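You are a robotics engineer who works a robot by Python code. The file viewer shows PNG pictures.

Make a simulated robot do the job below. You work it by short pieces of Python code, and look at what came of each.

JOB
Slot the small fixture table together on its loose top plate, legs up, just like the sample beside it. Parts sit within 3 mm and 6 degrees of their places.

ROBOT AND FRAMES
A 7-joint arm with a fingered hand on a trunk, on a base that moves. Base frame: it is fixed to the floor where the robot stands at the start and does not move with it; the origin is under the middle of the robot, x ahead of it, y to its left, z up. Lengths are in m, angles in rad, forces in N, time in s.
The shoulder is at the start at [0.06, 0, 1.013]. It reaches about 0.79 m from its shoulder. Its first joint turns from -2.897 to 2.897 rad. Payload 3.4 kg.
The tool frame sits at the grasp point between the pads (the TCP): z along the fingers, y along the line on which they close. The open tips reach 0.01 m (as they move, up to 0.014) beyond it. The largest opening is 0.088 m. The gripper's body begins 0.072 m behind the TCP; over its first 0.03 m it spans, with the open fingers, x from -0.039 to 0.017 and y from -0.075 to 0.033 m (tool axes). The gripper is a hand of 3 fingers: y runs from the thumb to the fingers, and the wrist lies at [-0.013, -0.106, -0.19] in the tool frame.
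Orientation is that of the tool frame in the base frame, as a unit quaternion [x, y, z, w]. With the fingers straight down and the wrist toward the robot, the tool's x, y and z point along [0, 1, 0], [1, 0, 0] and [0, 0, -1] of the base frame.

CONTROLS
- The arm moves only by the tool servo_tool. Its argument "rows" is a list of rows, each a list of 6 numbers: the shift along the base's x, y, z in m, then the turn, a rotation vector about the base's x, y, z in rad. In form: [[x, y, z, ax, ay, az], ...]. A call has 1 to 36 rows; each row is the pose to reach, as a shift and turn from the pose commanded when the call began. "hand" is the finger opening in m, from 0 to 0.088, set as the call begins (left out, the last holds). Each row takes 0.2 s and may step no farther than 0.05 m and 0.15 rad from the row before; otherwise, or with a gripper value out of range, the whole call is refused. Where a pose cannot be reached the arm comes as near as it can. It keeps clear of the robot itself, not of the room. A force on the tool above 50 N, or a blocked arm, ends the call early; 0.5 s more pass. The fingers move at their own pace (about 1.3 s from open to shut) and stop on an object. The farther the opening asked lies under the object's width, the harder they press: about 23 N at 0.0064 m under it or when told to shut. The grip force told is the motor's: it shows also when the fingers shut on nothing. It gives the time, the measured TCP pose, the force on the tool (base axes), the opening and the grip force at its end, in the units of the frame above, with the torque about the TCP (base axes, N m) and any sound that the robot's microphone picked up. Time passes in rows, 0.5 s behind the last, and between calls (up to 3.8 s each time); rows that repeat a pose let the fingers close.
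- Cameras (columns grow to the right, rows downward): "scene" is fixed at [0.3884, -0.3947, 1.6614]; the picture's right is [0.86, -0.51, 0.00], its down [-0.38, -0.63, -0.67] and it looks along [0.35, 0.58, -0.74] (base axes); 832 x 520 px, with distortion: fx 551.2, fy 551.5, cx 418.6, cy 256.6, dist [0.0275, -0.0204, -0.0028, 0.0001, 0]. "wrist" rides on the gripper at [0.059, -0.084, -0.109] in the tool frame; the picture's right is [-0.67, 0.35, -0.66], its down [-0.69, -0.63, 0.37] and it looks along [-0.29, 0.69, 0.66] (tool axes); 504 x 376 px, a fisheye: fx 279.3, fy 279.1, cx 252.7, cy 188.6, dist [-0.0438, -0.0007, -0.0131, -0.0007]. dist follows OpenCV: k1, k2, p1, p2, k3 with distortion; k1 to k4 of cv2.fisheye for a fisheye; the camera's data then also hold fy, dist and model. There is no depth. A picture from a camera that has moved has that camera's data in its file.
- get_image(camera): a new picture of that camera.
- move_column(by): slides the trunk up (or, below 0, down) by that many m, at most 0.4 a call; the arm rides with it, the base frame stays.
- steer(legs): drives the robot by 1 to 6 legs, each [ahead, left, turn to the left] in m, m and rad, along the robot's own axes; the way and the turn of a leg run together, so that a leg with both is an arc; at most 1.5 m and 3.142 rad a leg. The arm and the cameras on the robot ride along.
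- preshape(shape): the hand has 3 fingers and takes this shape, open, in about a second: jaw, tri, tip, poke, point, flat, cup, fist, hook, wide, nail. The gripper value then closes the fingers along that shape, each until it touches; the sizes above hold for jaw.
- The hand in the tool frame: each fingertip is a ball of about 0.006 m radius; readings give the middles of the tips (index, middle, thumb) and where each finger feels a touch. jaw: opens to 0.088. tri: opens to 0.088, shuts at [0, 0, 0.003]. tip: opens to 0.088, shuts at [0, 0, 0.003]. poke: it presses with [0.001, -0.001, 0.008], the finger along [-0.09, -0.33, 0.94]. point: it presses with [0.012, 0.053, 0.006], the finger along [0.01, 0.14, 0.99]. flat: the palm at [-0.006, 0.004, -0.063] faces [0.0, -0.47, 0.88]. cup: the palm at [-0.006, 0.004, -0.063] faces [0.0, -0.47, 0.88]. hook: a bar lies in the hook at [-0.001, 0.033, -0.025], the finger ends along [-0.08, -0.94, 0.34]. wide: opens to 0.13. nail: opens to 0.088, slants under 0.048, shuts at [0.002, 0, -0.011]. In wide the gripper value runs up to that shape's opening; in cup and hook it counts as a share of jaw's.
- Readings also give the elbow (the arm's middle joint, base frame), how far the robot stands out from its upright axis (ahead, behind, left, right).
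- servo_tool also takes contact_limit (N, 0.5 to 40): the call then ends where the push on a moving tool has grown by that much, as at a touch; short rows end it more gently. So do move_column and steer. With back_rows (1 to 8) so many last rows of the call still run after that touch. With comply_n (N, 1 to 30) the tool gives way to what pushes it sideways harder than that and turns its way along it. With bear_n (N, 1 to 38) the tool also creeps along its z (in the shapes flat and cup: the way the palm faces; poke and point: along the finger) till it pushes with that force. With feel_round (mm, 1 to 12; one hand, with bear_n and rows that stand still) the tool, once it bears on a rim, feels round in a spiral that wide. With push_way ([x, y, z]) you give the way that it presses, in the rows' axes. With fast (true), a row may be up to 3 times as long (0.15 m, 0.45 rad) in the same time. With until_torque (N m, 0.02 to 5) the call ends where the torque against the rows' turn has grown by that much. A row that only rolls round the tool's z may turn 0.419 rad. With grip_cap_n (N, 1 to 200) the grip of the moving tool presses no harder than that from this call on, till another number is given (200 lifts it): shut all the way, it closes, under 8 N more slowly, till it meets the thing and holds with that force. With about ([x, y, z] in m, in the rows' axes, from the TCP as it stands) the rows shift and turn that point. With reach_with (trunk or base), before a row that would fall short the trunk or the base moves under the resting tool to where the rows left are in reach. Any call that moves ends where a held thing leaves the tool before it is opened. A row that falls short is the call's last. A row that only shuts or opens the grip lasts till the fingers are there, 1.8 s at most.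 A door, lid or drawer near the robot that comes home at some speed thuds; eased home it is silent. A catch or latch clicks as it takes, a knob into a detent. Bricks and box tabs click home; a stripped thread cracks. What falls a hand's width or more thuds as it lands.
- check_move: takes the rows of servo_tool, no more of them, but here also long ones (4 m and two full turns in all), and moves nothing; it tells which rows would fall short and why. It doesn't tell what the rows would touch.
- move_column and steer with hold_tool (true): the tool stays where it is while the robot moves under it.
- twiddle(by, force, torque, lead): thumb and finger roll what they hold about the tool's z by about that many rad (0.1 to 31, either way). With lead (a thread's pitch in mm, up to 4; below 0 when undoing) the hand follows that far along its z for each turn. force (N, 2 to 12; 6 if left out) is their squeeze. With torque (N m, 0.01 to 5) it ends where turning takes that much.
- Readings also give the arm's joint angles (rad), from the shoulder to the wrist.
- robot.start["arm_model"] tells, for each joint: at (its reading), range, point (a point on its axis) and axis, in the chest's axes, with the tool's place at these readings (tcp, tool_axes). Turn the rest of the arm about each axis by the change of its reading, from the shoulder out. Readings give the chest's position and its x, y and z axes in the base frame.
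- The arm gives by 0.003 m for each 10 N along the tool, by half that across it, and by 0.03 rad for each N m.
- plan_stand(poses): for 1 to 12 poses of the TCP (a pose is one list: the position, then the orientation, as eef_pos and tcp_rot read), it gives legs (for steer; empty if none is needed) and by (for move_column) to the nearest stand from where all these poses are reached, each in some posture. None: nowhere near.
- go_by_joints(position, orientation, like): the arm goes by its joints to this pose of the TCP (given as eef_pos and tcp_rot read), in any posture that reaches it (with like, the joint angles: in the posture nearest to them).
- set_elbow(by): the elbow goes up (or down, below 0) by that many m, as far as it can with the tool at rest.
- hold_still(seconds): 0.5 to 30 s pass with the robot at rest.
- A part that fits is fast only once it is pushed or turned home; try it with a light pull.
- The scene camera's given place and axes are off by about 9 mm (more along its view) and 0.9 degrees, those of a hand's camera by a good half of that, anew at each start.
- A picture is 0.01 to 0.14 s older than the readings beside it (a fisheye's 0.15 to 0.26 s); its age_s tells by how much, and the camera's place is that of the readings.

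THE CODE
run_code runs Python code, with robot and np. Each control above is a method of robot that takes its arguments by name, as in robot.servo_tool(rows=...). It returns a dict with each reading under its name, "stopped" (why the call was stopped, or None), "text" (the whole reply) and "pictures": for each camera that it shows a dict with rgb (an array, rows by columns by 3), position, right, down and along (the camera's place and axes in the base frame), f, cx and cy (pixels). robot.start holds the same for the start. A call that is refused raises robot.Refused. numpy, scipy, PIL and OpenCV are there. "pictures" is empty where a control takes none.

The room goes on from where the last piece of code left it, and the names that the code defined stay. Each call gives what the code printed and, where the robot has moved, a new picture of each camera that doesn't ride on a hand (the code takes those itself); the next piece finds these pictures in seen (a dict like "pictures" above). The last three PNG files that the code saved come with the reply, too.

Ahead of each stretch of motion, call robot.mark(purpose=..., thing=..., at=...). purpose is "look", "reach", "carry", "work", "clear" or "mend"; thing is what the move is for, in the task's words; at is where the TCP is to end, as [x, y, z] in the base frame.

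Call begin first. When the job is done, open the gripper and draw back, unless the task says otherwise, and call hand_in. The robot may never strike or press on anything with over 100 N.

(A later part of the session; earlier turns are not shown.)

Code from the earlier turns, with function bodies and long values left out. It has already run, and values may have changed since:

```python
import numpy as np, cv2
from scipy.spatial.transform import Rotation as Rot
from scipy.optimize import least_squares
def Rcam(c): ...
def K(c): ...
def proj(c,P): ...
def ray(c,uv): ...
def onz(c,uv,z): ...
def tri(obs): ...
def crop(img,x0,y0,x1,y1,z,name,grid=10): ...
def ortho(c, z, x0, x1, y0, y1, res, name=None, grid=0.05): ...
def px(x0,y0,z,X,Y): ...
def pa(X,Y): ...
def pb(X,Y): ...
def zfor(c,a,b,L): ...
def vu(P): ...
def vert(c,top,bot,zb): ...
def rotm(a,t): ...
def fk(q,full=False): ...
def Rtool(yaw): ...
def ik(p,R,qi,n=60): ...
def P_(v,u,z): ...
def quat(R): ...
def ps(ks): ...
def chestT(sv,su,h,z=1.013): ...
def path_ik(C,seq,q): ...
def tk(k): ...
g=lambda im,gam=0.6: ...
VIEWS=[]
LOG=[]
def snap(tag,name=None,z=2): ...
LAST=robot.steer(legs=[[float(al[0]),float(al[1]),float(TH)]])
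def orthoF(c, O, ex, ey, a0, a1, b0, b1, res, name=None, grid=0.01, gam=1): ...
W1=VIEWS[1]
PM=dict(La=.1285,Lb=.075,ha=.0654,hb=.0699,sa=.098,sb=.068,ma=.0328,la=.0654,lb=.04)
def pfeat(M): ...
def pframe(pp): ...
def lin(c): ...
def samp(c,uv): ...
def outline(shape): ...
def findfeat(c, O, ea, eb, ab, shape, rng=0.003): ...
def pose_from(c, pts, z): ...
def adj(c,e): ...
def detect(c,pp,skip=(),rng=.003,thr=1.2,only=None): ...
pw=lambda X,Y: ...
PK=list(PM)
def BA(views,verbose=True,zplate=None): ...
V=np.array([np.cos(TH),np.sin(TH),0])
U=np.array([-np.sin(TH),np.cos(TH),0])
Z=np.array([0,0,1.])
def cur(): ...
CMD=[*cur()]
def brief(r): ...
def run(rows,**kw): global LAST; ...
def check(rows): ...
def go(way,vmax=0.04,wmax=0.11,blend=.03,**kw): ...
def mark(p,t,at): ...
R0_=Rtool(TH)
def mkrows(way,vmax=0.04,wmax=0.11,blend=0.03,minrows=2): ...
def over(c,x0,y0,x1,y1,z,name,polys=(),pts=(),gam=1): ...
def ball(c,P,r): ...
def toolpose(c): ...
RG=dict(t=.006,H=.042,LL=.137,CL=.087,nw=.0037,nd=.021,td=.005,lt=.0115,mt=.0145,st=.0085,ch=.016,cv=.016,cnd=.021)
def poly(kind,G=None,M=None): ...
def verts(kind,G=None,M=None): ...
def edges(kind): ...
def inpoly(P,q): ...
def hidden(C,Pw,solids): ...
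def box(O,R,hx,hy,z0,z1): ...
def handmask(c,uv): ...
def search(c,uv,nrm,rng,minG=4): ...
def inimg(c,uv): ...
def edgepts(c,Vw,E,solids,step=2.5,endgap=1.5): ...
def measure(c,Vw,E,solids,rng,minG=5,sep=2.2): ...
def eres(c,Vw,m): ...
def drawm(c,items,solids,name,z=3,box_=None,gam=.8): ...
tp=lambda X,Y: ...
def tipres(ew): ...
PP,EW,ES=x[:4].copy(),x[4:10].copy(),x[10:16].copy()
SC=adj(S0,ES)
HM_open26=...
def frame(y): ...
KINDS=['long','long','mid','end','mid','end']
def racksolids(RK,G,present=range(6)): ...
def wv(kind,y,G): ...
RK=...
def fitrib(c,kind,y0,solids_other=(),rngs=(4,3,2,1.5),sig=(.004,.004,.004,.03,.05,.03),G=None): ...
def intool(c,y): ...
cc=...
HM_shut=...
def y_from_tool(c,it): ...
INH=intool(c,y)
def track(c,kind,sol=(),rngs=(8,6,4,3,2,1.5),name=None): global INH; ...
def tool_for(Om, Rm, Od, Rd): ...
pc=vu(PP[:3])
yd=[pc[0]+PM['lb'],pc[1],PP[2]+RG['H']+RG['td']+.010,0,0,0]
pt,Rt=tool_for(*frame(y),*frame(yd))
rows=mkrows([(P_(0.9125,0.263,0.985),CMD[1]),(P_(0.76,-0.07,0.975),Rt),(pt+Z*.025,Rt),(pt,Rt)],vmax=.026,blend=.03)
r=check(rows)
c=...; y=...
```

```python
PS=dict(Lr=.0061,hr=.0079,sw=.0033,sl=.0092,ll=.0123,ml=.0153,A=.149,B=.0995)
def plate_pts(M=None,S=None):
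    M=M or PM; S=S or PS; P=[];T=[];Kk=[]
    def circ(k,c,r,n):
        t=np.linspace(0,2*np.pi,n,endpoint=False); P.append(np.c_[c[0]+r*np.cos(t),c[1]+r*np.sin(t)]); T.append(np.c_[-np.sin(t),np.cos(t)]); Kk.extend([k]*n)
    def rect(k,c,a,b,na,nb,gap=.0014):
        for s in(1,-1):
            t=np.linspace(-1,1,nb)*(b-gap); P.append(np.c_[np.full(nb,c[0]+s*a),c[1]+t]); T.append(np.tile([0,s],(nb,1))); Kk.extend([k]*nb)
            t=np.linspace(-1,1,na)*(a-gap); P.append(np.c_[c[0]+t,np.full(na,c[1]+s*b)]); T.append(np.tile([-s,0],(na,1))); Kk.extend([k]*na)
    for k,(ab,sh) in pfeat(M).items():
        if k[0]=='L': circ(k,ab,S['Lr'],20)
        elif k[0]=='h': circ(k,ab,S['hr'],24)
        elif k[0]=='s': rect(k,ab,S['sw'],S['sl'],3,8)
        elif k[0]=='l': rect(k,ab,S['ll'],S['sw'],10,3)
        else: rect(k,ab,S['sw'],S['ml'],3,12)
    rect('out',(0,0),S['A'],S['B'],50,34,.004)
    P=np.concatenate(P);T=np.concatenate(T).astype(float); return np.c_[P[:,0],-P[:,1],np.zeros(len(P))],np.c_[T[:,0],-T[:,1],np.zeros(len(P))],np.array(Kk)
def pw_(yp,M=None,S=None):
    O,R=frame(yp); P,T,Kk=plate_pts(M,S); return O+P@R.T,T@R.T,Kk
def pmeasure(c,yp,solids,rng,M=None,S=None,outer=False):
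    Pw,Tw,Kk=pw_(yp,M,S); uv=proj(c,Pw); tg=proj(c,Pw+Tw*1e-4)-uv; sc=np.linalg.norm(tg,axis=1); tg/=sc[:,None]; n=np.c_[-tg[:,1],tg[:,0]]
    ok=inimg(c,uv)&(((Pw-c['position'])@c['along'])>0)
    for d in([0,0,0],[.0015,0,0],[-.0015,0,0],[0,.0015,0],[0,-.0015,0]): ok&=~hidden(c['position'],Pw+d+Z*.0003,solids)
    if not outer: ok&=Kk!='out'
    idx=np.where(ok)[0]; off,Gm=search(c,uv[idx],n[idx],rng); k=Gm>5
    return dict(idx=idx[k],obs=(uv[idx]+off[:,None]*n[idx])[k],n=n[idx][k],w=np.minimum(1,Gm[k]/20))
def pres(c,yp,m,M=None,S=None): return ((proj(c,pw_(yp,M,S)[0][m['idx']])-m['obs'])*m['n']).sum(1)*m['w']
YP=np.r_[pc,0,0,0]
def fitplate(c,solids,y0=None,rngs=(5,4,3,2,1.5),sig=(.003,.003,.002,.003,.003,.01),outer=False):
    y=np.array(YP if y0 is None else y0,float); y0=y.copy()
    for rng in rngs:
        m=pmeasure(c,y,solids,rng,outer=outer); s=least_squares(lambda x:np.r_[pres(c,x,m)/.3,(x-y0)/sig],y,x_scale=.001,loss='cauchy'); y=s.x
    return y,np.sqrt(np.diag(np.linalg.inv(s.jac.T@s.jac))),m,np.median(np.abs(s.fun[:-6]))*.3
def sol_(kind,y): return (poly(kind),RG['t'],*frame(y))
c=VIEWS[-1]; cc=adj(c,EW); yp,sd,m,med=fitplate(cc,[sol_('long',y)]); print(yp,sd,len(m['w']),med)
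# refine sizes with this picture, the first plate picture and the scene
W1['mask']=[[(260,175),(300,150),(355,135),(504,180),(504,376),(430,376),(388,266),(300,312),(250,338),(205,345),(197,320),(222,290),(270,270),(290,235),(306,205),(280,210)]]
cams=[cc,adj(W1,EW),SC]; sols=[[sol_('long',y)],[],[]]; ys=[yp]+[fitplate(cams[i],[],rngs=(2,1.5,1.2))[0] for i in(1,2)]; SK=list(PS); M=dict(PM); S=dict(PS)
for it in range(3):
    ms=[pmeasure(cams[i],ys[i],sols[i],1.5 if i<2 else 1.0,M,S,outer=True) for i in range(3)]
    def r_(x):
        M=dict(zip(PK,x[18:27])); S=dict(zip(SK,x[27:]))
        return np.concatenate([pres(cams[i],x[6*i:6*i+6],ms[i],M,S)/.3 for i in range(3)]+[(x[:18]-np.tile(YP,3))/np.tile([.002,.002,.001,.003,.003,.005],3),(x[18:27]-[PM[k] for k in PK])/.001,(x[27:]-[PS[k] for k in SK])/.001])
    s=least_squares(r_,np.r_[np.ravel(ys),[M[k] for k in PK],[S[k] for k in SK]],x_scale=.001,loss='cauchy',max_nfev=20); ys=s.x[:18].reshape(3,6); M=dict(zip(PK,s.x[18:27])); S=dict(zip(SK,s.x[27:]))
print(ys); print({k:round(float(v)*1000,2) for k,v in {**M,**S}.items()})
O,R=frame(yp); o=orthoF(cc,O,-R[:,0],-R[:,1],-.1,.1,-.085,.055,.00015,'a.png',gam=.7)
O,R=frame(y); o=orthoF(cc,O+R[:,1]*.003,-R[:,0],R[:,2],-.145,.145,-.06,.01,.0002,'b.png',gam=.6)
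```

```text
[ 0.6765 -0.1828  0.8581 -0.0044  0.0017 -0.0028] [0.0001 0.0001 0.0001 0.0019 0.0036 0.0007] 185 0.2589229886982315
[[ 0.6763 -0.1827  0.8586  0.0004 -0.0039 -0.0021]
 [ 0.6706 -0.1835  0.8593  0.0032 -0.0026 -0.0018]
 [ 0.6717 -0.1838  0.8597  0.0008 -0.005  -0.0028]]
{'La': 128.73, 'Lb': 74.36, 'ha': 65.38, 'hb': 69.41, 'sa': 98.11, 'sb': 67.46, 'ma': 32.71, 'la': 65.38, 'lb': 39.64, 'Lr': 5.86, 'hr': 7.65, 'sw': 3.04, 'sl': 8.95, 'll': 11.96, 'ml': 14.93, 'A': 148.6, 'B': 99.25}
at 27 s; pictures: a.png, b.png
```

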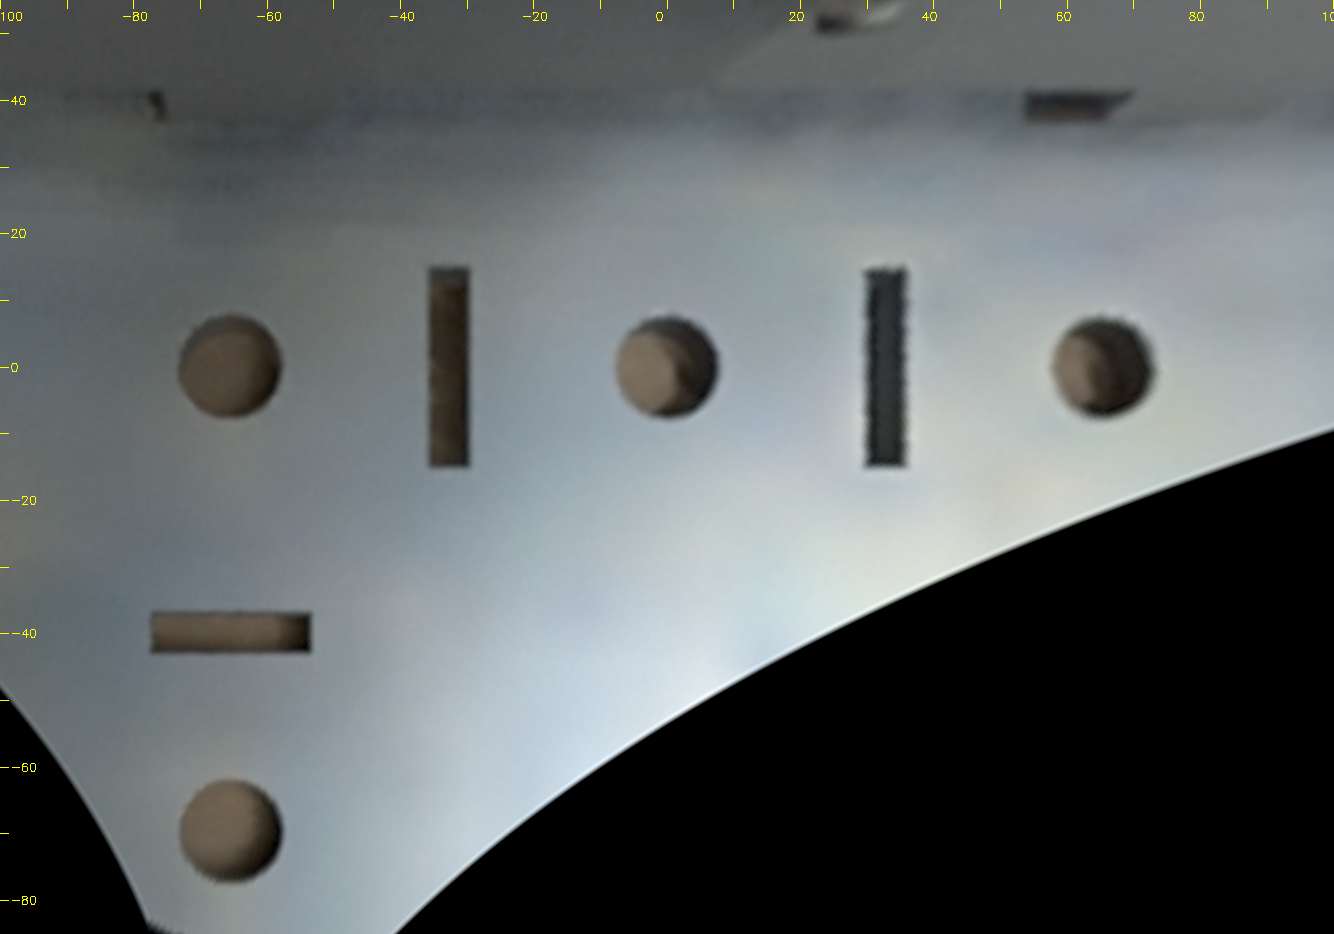

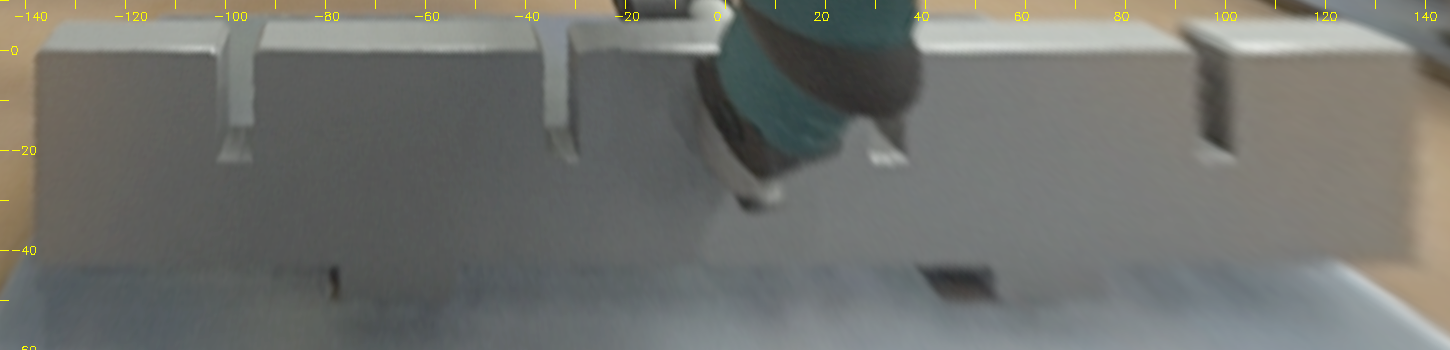

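```python
PM.update({k:float(v) for k,v in M.items()}); PS.update({k:float(v) for k,v in S.items()})
sc=adj(seen['scene'],ES); sc['mask']=[[(100,280),(505,280),(505,345),(470,345),(440,352),(330,370),(100,420)]]
print('scene rib',fitrib(sc,'long',y,rngs=(2.5,2,1.2),sig=(.004,.004,.0005,.003,.003,.003))[0])
def rel(yr,yp,tgt):
    # tgt: (a,b,yaw) of the part on the plate; prints the error at the tabs' level
    Op,Rp=frame(yp); Or,Rr=frame(yr); Rd=Rp@rotm([0,0,1],tgt[2]); Od=Op+Rp@[tgt[0],-tgt[1],0]
    tb=Or+Rr@[0,0,-RG['H']-RG['td']]; e=Rd.T@(tb-Od); rv=Rot.from_matrix(Rd.T@Rr).as_rotvec()
    print('  tab err mm (along, across, height)',np.round(e*1000,2),'rot (roll,pitch,yaw)',rv); return Od,Rd,e,rv
def aim(yr,yp,tgt,h):
    Od,Rd,e,rv=rel(yr,yp,tgt); return tool_for(*frame(yr),Od+Rd[:,2]*(RG['H']+RG['td']+h),Rd)
yp=fitplate(cc,[sol_('long',y)],yp,rngs=(2,1.5))[0]; print(yp)
TG=(0,PM['lb'],0)
pt,Rt=aim(y,yp,TG,.003)
go([(pt,Rt)],vmax=.006)
c=snap('hovP2'); y=track(c,'long',name='a.png'); cc=adj(c,EW); yp=fitplate(cc,[sol_('long',y)],yp)[0]; print(yp); rel(y,yp,TG);
```

```text
scene rib [ 0.7077 -0.1862  0.9178  0.0088  0.0062  0.0046]
[ 0.6763 -0.1827  0.8586  0.0008  0.0009 -0.002 ]
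  tab err mm (along, across, height) [-3.24  5.49  9.47] rot (roll,pitch,yaw) [ 0.0103 -0.008   0.0068]
t 28.1 stop: None | vuz [ 0.7177 -0.1822  0.8989] cmd [ 0.7165 -0.1808  0.8985] dR [-0.0017  0.0038  0.0022] 
  F(vuz) [ 0.8 -0.  -5.9] T [ 0.01 -0.    0.02] open 0.0001 grip 23.2 tips [[0.0045, 0.0073, 0.0028], [-0.0085, 0.0068, 0.0029], [0.0, -0.0063, 0.0018]] 
  q [1.812, 0.613, 1.223, 1.983, -0.323, 0.389, -0.534] trunk [-0.486, 0.104]
  * touch: [[0.005, 0.0028, 0.003], [-0.0091, 0.0025, 0.0022], [0.0004, -0.0033, 0.003]]
  * joints allow a turn about the tool's z of: [0.524, -2.793]
hovP2 rib [ 0.7171 -0.1831  0.9113 -0.0006  0.0098 -0.0037] | in tool [ -0.8649   0.0183 -12.1859] [ 0.0453 -0.0236  0.0085] n 542 med 0.16
[ 0.6767 -0.1828  0.8569  0.0003  0.0005 -0.0018]
  tab err mm (along, across, height) [-0.2  -0.25  4.62] rot (roll,pitch,yaw) [ 0.0093  0.0009 -0.0019]
at 28 s; pictures: scene, a.png
```

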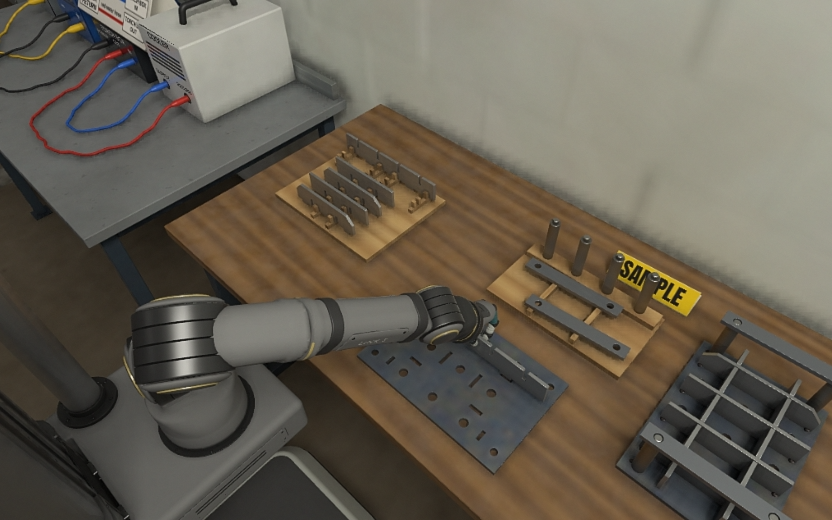

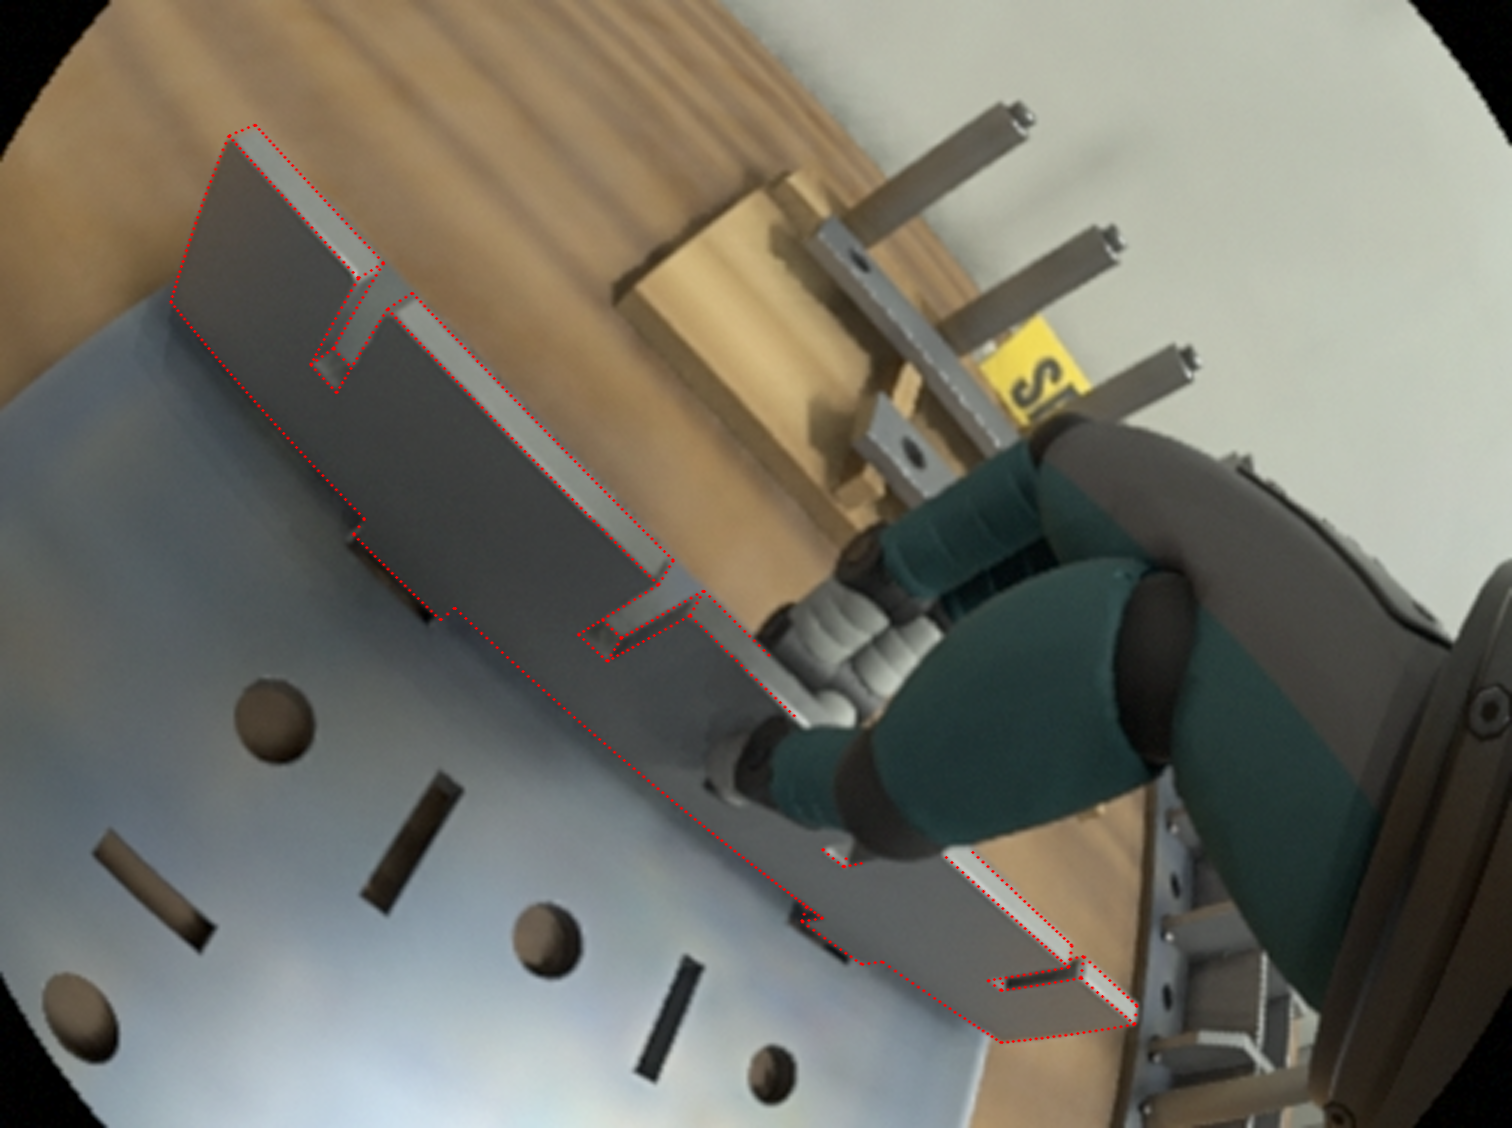

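```python
Od,Rd,e,rv=rel(y,yp,TG); d=-Rd[:,:2]@e[:2]
mark('work','first long rib',CMD[0]+d-Z*.012)
run([[*(d*min(1,(i+1)/2)-Z*z),0,0,0] for i,z in enumerate(np.arange(.0015,.0145,.0015))],contact_limit=4)
c=snap('ins1'); y=track(c,'long',name='a.png'); cc=adj(c,EW); yp=fitplate(cc,[sol_('long',y)],yp)[0]; print(yp); rel(y,yp,TG);
```

```text
tab err mm (along, across, height) [-0.2  -0.25  4.62] rot (roll,pitch,yaw) [ 0.0093  0.0009 -0.0019]
t 29.6 stop: stopped in row 5: the force on the tool changed by as much as was asked; the commanded pose now lies on the row's line, as far along as the tool got | vuz [ 0.7163 -0.181   0.8958] cmd [ 0.7163 -0.181   0.8958] dR [-0.0017  0.0038  0.0022] 
  F(vuz) [ 0.5 -0.4 -3. ] T [ 0.04  0.02 -0.05] open 0.0002 grip 23.0 tips [[0.0045, 0.0073, 0.0028], [-0.0087, 0.006, 0.0027], [0.0003, -0.0064, 0.0016]] 
  q [1.808, 0.614, 1.218, 1.988, -0.325, 0.382, -0.534] trunk [-0.487, 0.103]
  * touch: [[0.0049, 0.0024, 0.0034], [-0.0092, 0.0034, 0.0029], [0.0005, -0.0036, 0.0032]]
  * joints allow a turn about the tool's z of: [0.524, -2.793]
  * stopped in row 5: the force on the tool changed by as much as was asked; the commanded pose now lies on the row's line, as far along as the tool got
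ins1 rib [ 0.7159 -0.1813  0.9096  0.0004 -0.0017 -0.0033] | in tool [ -0.9012  -0.1808 -12.417 ] [ 0.0352 -0.0258  0.0087] n 526 med 0.14
[ 0.675  -0.1832  0.8591  0.0004 -0.0003 -0.0024]
  tab err mm (along, across, height) [ 2.09 -1.3   0.68] rot (roll,pitch,yaw) [-0.0014 -0.     -0.0009]
at 30 s; pictures: scene, a.png
```

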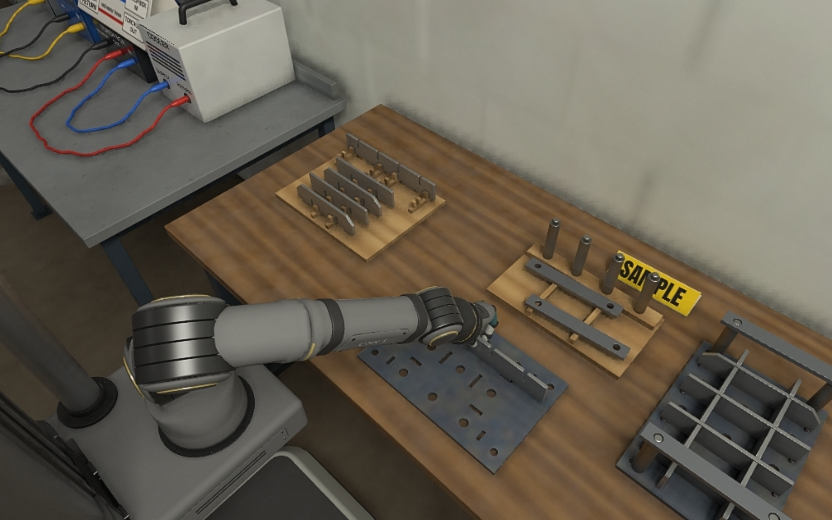

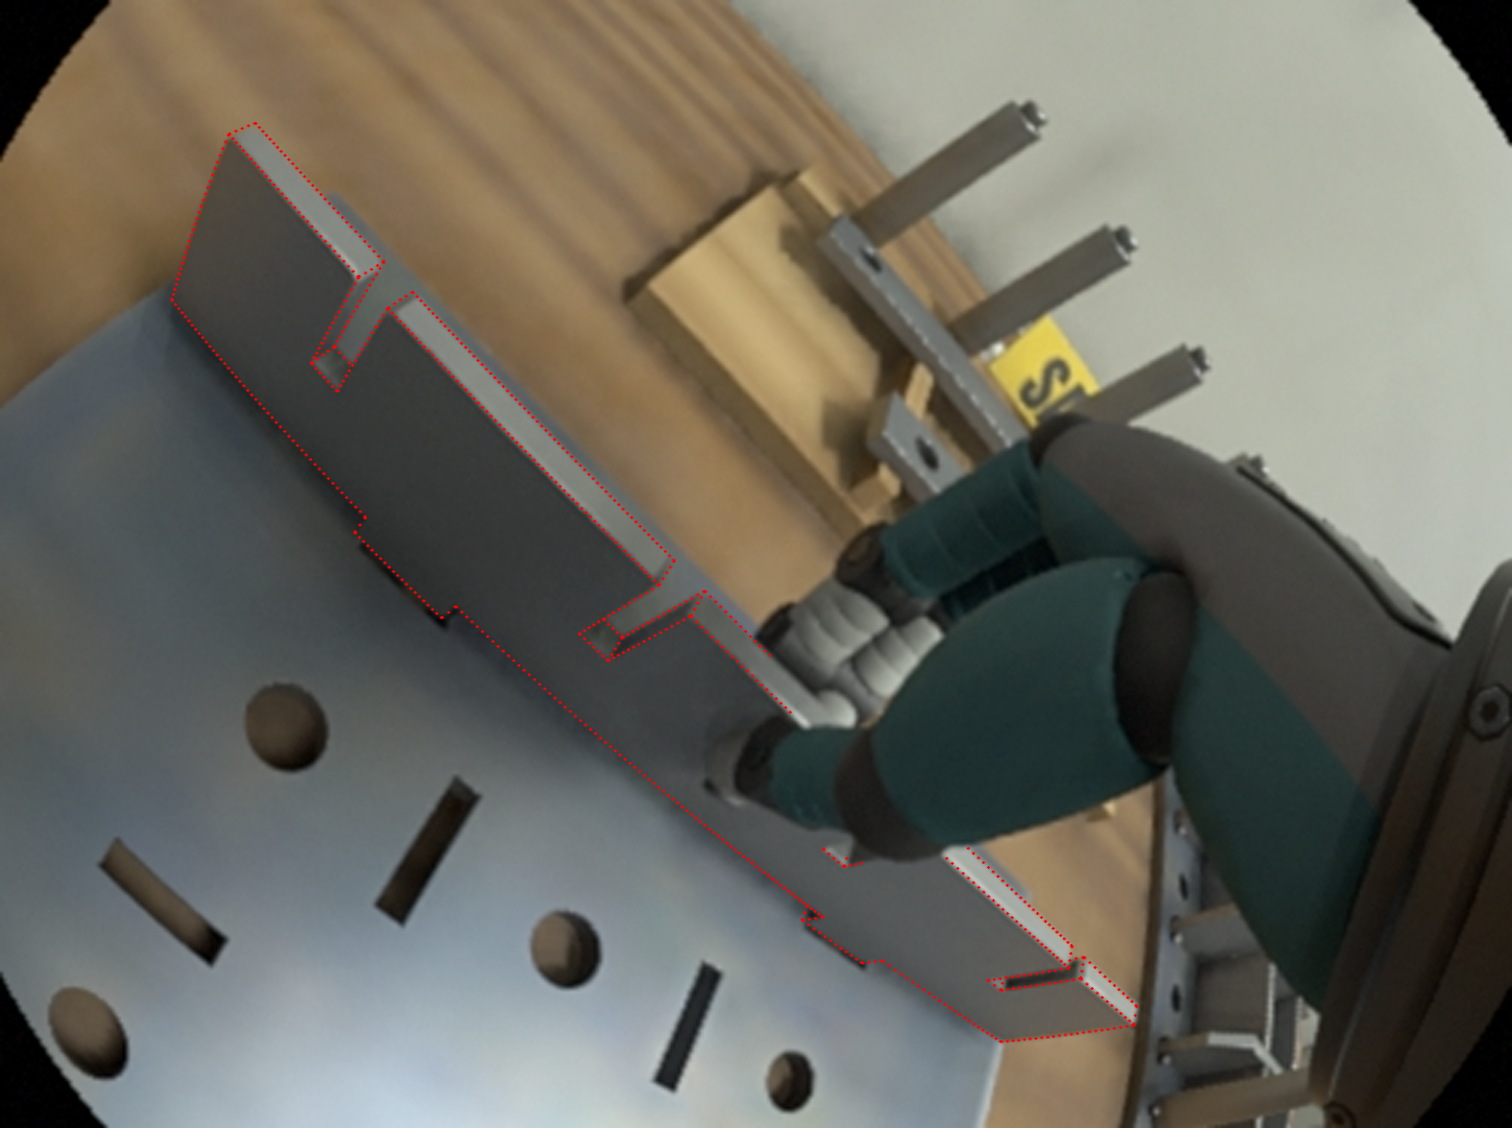

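```python
def run(rows,**kw):
    global LAST
    rows=np.array(rows,float); r=robot.servo_tool(rows=rows.tolist(),**kw); LAST=r; LOG.append(r)
    if r['stopped'] is None: e=rows[-1]
    else:
        X=np.r_[np.zeros((1,6)),rows]; D=np.concatenate([X[i]+(X[i+1]-X[i])*np.linspace(0,1,20)[:,None] for i in range(len(rows))]); e=D[np.linalg.norm(D[:,:3]+CMD[0]-cur()[0],axis=1).argmin()]
    CMD[0]=CMD[0]+e[:3]; CMD[1]=Rot.from_rotvec(e[3:]).as_matrix()@CMD[1]
    brief(r); return r
def brief(r):
    p=np.array(r['eef_pos']); F=np.array(r['force'])
    print('t',r['time'],'stop:',(r['stopped'] or '')[:70],'| vuz',vu(p),'cmd',vu(CMD[0]),'F',np.round(vu(np.array(r.get('mean force',F))),1),'mean' if 'mean force' in r else '','T',np.round(vu(np.array(r['wrist_torque'])),2),'open',r['opening'],'grip',r['grasp_force'],'q',r['joint angles'])
    known=('time','eef_pos','tcp_rot','force','wrist_torque','opening','grasp_force','shape','fingertips','joint angles','elbow','trunk travel','robot x','stands out','chest','joints allow','mean force','stopped')
    for l in r['text'].split('\n'):
        if not l.startswith(known): print('  *',l)
PLACED=[]
HIST=[]
def look(tag,kind,tgt,name=None):
    global y,yp,cc,c
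    c=snap(tag); others=[sol_(k,yy) for k,yy in placed_y(yp)]
    y=track(c,kind,others,name=name); cc=adj(c,EW); yp=fitplate(cc,others+[sol_(kind,y)],yp)[0]; c['yp']=yp
    p,Rt=toolpose(c); Op,Rp=frame(yp); act=Rp.T@(p-Op); print('  plate',yp,'tool-cmd',np.round((np.array([-act[1],act[0],act[2]])-vu(CMD[0]))*1000,1))
    return rel(y,yp,tgt)
def placed_y(yp):
    out=[]; Op,Rp=frame(yp)
    for k,tgt in PLACED:
        O=Op+Rp@[tgt[0],-tgt[1],RG['H']]; rv=Rot.from_matrix(Rp@rotm([0,0,1],tgt[2])@np.c_[U,-V,Z].T).as_rotvec(); out.append((k,np.r_[vu(O),rv@V,rv@U,rv[2]]))
    return out
Od,Rd,e,rv=rel(y,yp,TG); d=-Rd[:,:2]@e[:2]
run([[0,0,.0012,0,0,0]]+[[*(d+Z*.0015),0,0,0]]*3)
Od,Rd,e,rv=look('adj1','long',TG)
```

```text
tab err mm (along, across, height) [ 2.09 -1.3   0.68] rot (roll,pitch,yaw) [-0.0014 -0.     -0.0009]
t 30.6 stop:  | vuz [ 0.7159 -0.1822  0.898 ] cmd [ 0.715  -0.1831  0.8973] F [-0.1  0.  -5.7] mean T [ 0.04 -0.01 -0.02] open 0.0001 grip 22.9 q [1.812, 0.616, 1.22, 1.983, -0.325, 0.387, -0.539]
  * touch: [[0.0042, 0.0028, 0.0028], [-0.0092, 0.0033, 0.0025], [-0.0003, -0.0034, 0.0033]]
adj1 rib [ 0.7171 -0.1833  0.9094  0.0037  0.0042 -0.0018] | in tool [ -0.9547  -0.0882 -12.1686] [ 0.0425 -0.0282  0.011 ] n 541 med 0.15
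  plate [ 0.6763 -0.1833  0.8579 -0.0001 -0.0011 -0.0035] tool-cmd [-673.6  183.8 -858.1]
  tab err mm (along, across, height) [ 0.3  -0.97  1.59] rot (roll,pitch,yaw) [ 0.0053 -0.0038  0.0017]
at 31 s; pictures: scene
```

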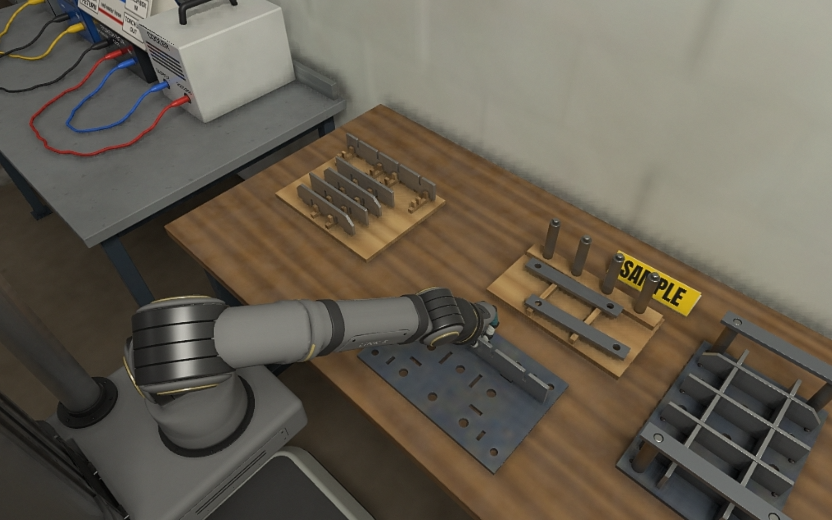

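```python
d=-Rd[:,:2]@e[:2]
run([[*d,0,0,0]]*2+[[*(d-Z*z),0,0,0] for z in(.0007,.0014,.0021,.003,.004,.0055,.007,.0085,.01,.0115)],contact_limit=4)
Od,Rd,e,rv=look('ins2','long',TG,'a.png')
```

```text
t 33.8 stop: stopped in row 12: the force on the tool changed by as much as was ask | vuz [ 0.7151 -0.1835  0.8898] cmd [ 0.714  -0.1834  0.8898] F [ 0.9  0.4 -5.2]  T [ 0.02 -0.01  0.02] open 0.0001 grip 23.2 q [1.805, 0.627, 1.201, 1.995, -0.332, 0.365, -0.545]
  * touch: [[0.0058, 0.0035, 0.0029], [-0.0096, 0.0028, 0.0028], [0.0, -0.0032, 0.002]]
ins2 rib [ 0.7138 -0.1828  0.902   0.0007 -0.0239 -0.0001] | in tool [ -0.895   -0.4826 -12.3353] [ 0.0133 -0.0254  0.0099] n 516 med 0.12
  plate [ 0.6752 -0.1825  0.8585  0.0003 -0.0014 -0.0008] tool-cmd [-674.5  183.8 -858.7]
  tab err mm (along, across, height) [-0.16 -0.14 -6.34] rot (roll,pitch,yaw) [-0.0225 -0.0004  0.0007]
at 34 s; pictures: scene, a.png
```

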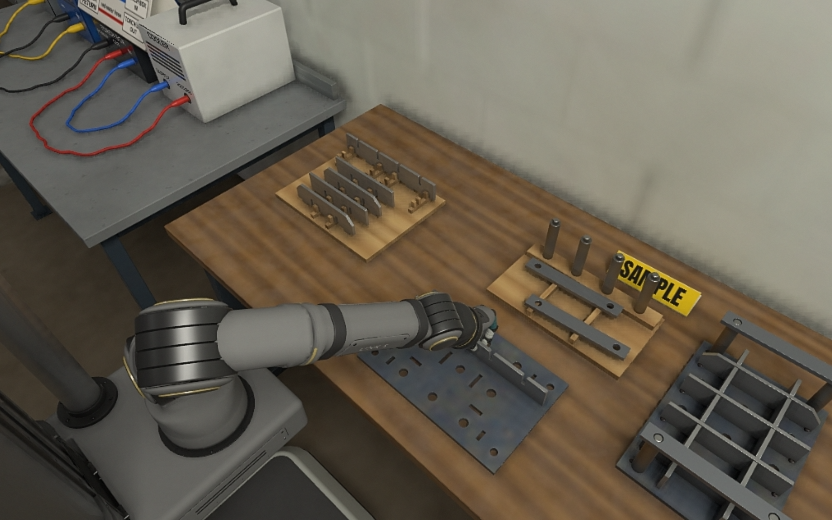

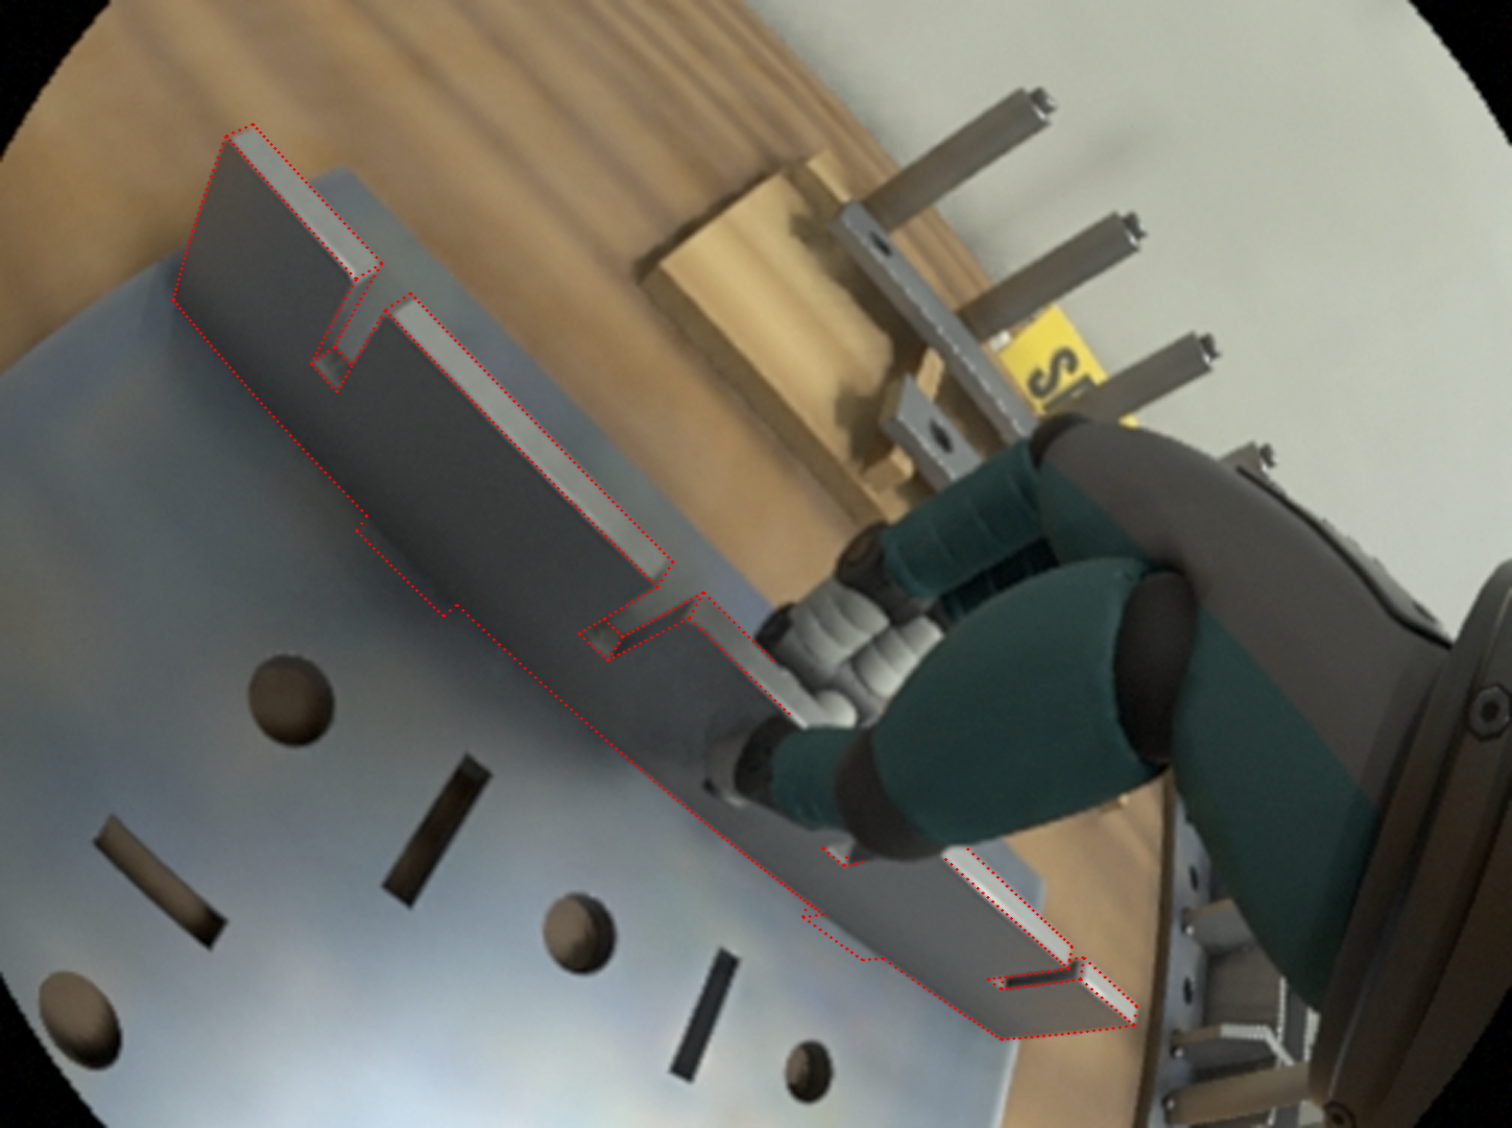

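```python
run([[*(V*.0005-Z*.001),0,0,0],[*(V*.0009-Z*.0025),0,0,0],[*(V*.0009-Z*.0025),0,0,0],[*(V*.0009-Z*.0025),0,0,0]])
Od,Rd,e,rv=look('press1','long',TG)
mark('clear','first long rib',CMD[0]+Z*.05)
run([[0]*6],hand=0.014)
Od,Rd,e,rv=look('rel1','long',TG,'a.png')
```

```text
t 34.7 stop:  | vuz [ 0.715  -0.1841  0.8894] cmd [ 0.7149 -0.1834  0.8873] F [0.4 0.6 0.5] mean T [-0.01 -0.02 -0.04] open 0.0002 grip 23.4 q [1.798, 0.628, 1.196, 1.993, -0.333, 0.361, -0.543]
  * touch: [[0.0052, 0.0037, 0.0034], [-0.0085, 0.0031, 0.0024], [-0.0007, -0.0025, 0.0028]]
press1 rib [ 0.7141 -0.1842  0.901   0.     -0.0076 -0.0017] | in tool [ -0.8903  -0.2464 -12.7318] [ 0.0318 -0.0266  0.0108] n 521 med 0.12
  plate [ 0.6748 -0.1839  0.8575  0.0003 -0.0015 -0.003 ] tool-cmd [-674.8  183.8 -856.6]
  tab err mm (along, across, height) [-0.16 -0.07 -6.33] rot (roll,pitch,yaw) [-0.0061  0.0003  0.0013]
t 36.8 stop:  | vuz [ 0.7152 -0.184   0.8907] cmd [ 0.7149 -0.1834  0.8873] F [ 0.3  0.1 -0.9] mean T [ 0.01 -0.02  0.  ] open 0.0125 grip 0.0 q [1.803, 0.627, 1.199, 1.995, -0.332, 0.365, -0.545]
rel1 rib [ 0.7157 -0.1844  0.9024  0.0006 -0.0065 -0.001 ] | in tool [ -0.8423   0.6399 -12.4675] [ 0.0306 -0.0262  0.0104] n 515 med 0.14
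  plate [ 0.6763 -0.1841  0.8589  0.0001 -0.0017 -0.0021] tool-cmd [-675.7  183.7 -856.4]
  tab err mm (along, across, height) [-0.15 -0.06 -6.38] rot (roll,pitch,yaw) [-0.0048 -0.0005  0.0011]
at 37 s; pictures: scene, a.png
```

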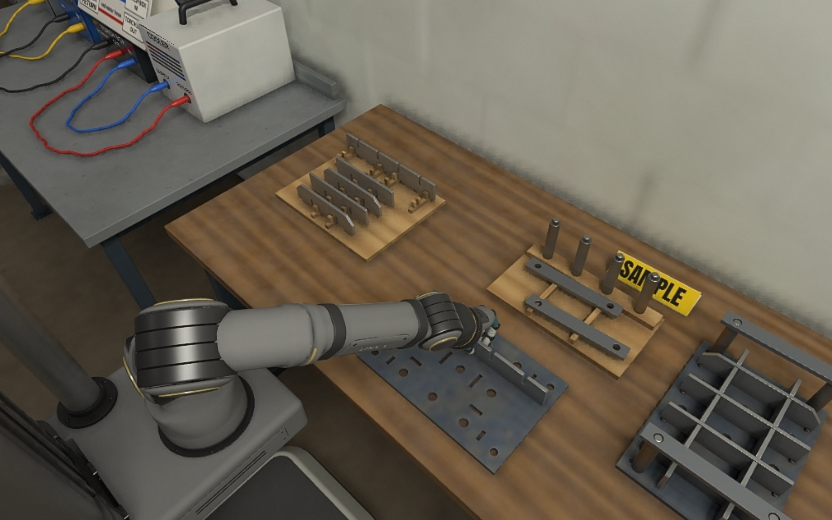

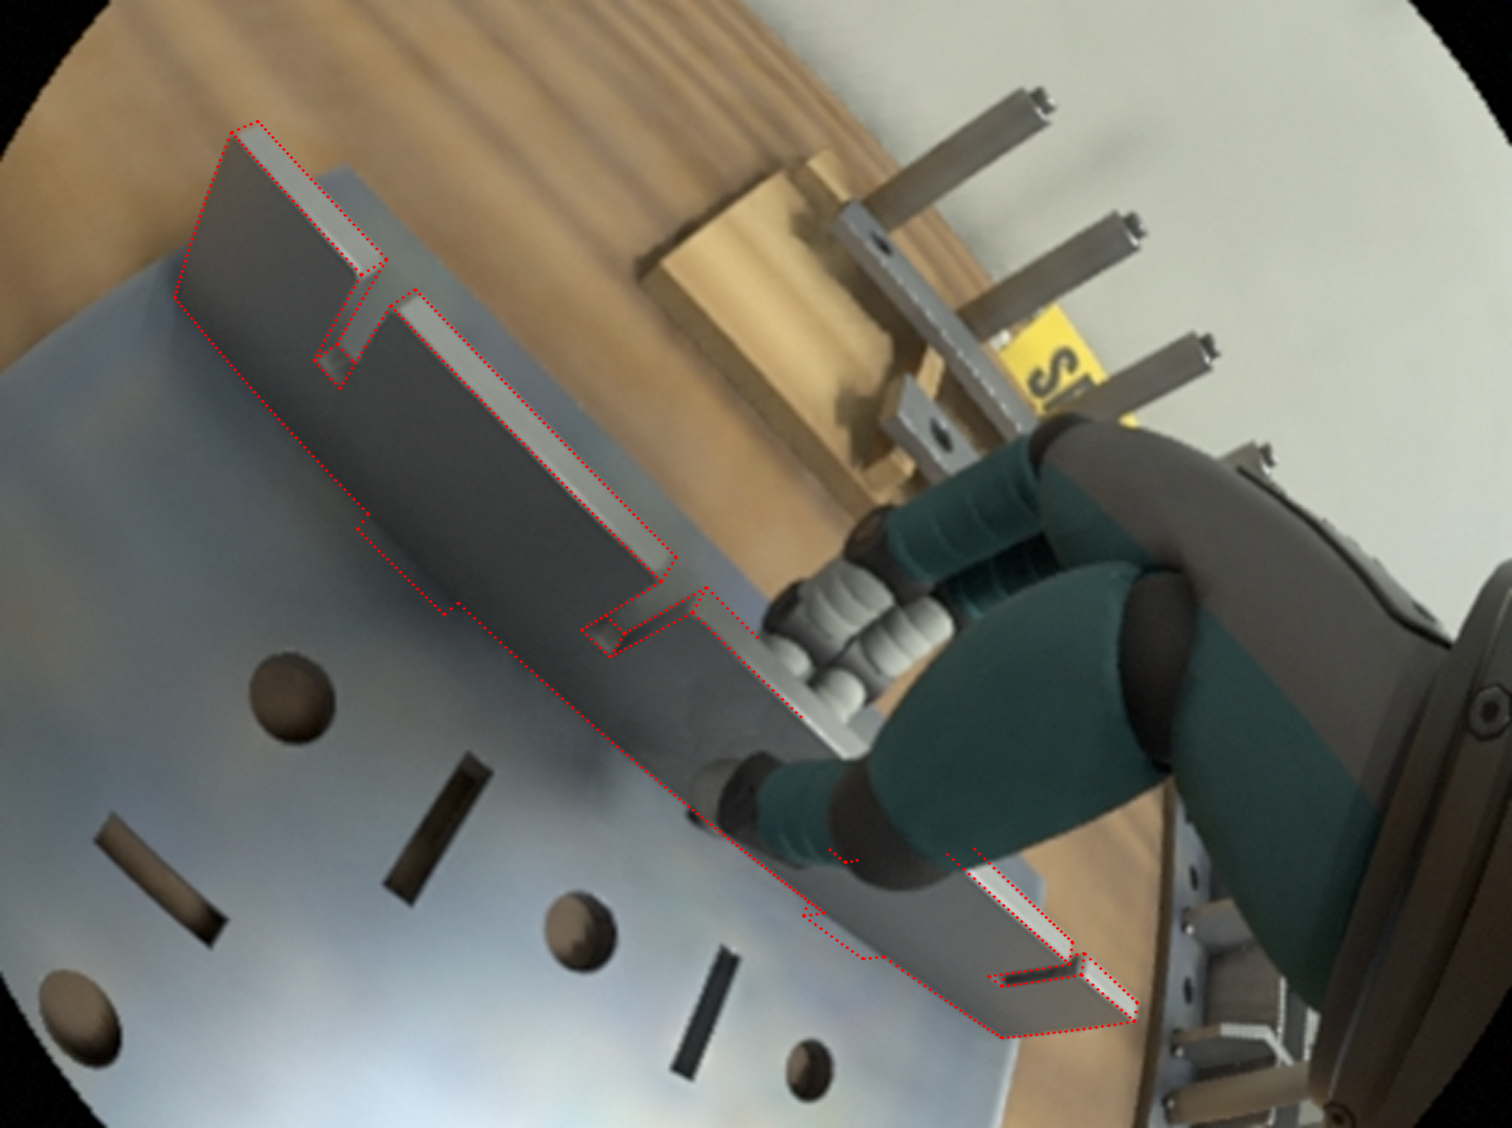

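```python
PLACED.append(('long',TG)); YP=yp.copy()
INRACK=[0,2,3,4,5]
def settle(rows,n=1): return np.r_[rows,np.repeat(rows[-1:],n,0)]
def seerack(i,tag,name=None,y0=None):
    global INH,c,y
    c=snap(tag); c['mask']=HM_shut+HM_open26; cc=adj(c,EW); sol=racksolids(RK,RG,[j for j in INRACK if j!=i])
    y,sd,n,med=fitrib(cc,KINDS[i],RK[i]+[-.0005,.001,0,0,0,0] if y0 is None else y0,sol,rngs=(7,5,4,3,2,1.5)); INH=intool(c,y); print(tag,y,'in tool',INH[0]*1000,INH[1],'n',n,'med %.2f'%med)
    if name: drawm(cc,[(wv(KINDS[i],y,RG),edges(KINDS[i]))],sol+[sol_(KINDS[i],y)],name,2.5 if 0 else 2)
    return y
hv=P_(0.9497,0.2645,0.935)
mark('reach','second long rib',P_(0.9497,0.2645,0.903))
p0=CMD[0].copy()
rows=settle(mkrows([(p0+Z*.06,R0_),(P_(0.93,0.235,0.965),R0_),(hv,R0_)],vmax=.04,blend=.03)); print(len(rows)); r=check(rows)
if 'every row' in r['text']:
    run(rows,hand=0.012); seerack(0,'hovA','a.png')
```

```text
18
check: every row is in reach | fingertips at the last pose, as now bent (base frame): [[0.859, 0.513, 0.93], [0.863, 0.498, 0.931], [0.834, 0.501, 0.931]]
t 41.5 stop:  | vuz [0.9513 0.2629 0.9332] cmd [0.9497 0.2645 0.935 ] F [ 0.1 -0.9 -0.7]  T [0.   0.   0.03] open 0.0113 grip 0.2 q [-0.068, 0.956, 0.592, 0.873, -0.885, 0.887, 0.703]
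hovA [ 0.9508  0.2636  0.9167  0.0018 -0.0054 -0.0001] in tool [ 1.7513 -0.4712 17.1184] [-0.0039 -0.0022 -0.0002] n 429 med 0.13
at 42 s; pictures: scene, a.png
```

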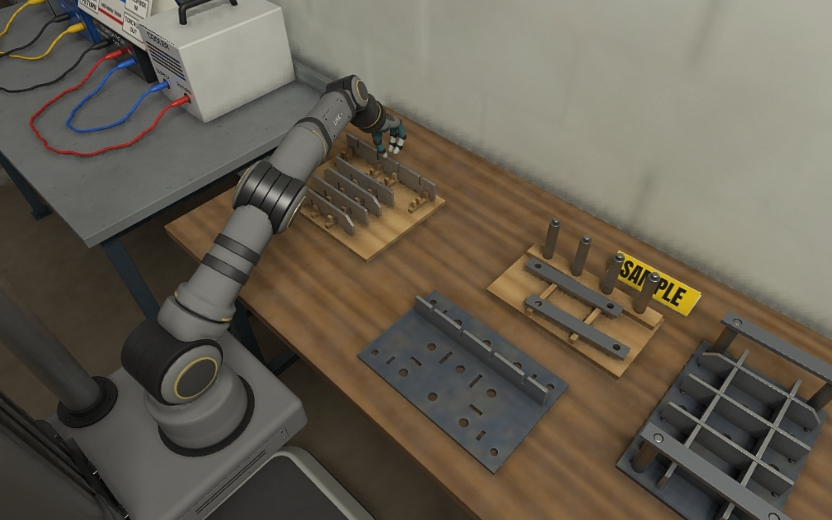

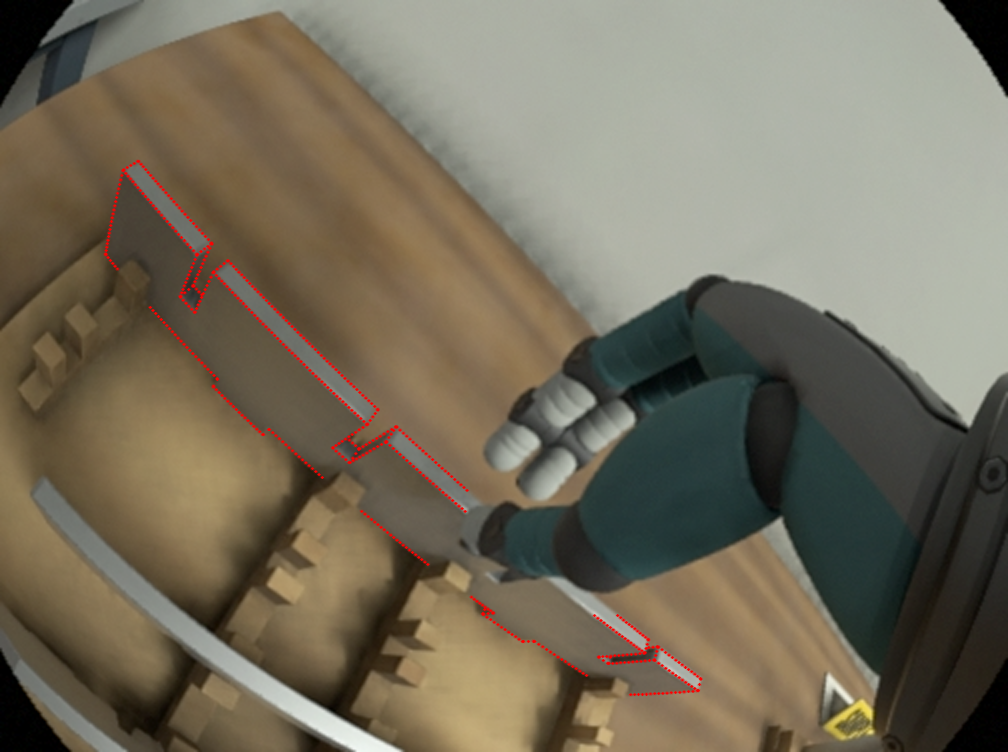

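```python
def toward(want):
    # shift of the tool that puts the seen part at 'want' in the tool frame
    return toolpose(c)[1]@(INH[0]-np.array(want))
d=toward([0,0,-.0135]); dl=d*[1,1,0]
run(settle(mkrows([(CMD[0]+dl+Z*d[2]*.35,CMD[1]),(CMD[0]+d,CMD[1])],vmax=.005,blend=.004)),contact_limit=4)
seerack(0,'atA');
```

```text
t 43.7 stop:  | vuz [0.9498 0.266  0.9041] cmd [0.9493 0.2662 0.9044] F [-0.5 -0.2 -0.5]  T [ 0.02  0.04 -0.01] open 0.0113 grip 0.1 q [-0.08, 0.983, 0.557, 0.918, -0.906, 0.822, 0.756]
atA [ 0.9507  0.2649  0.9143 -0.0003 -0.0032  0.0002] in tool [ -0.5551   0.4979 -10.3733] [-0.002  -0.0014  0.0001] n 439 med 0.14
at 44 s; pictures: scene
```

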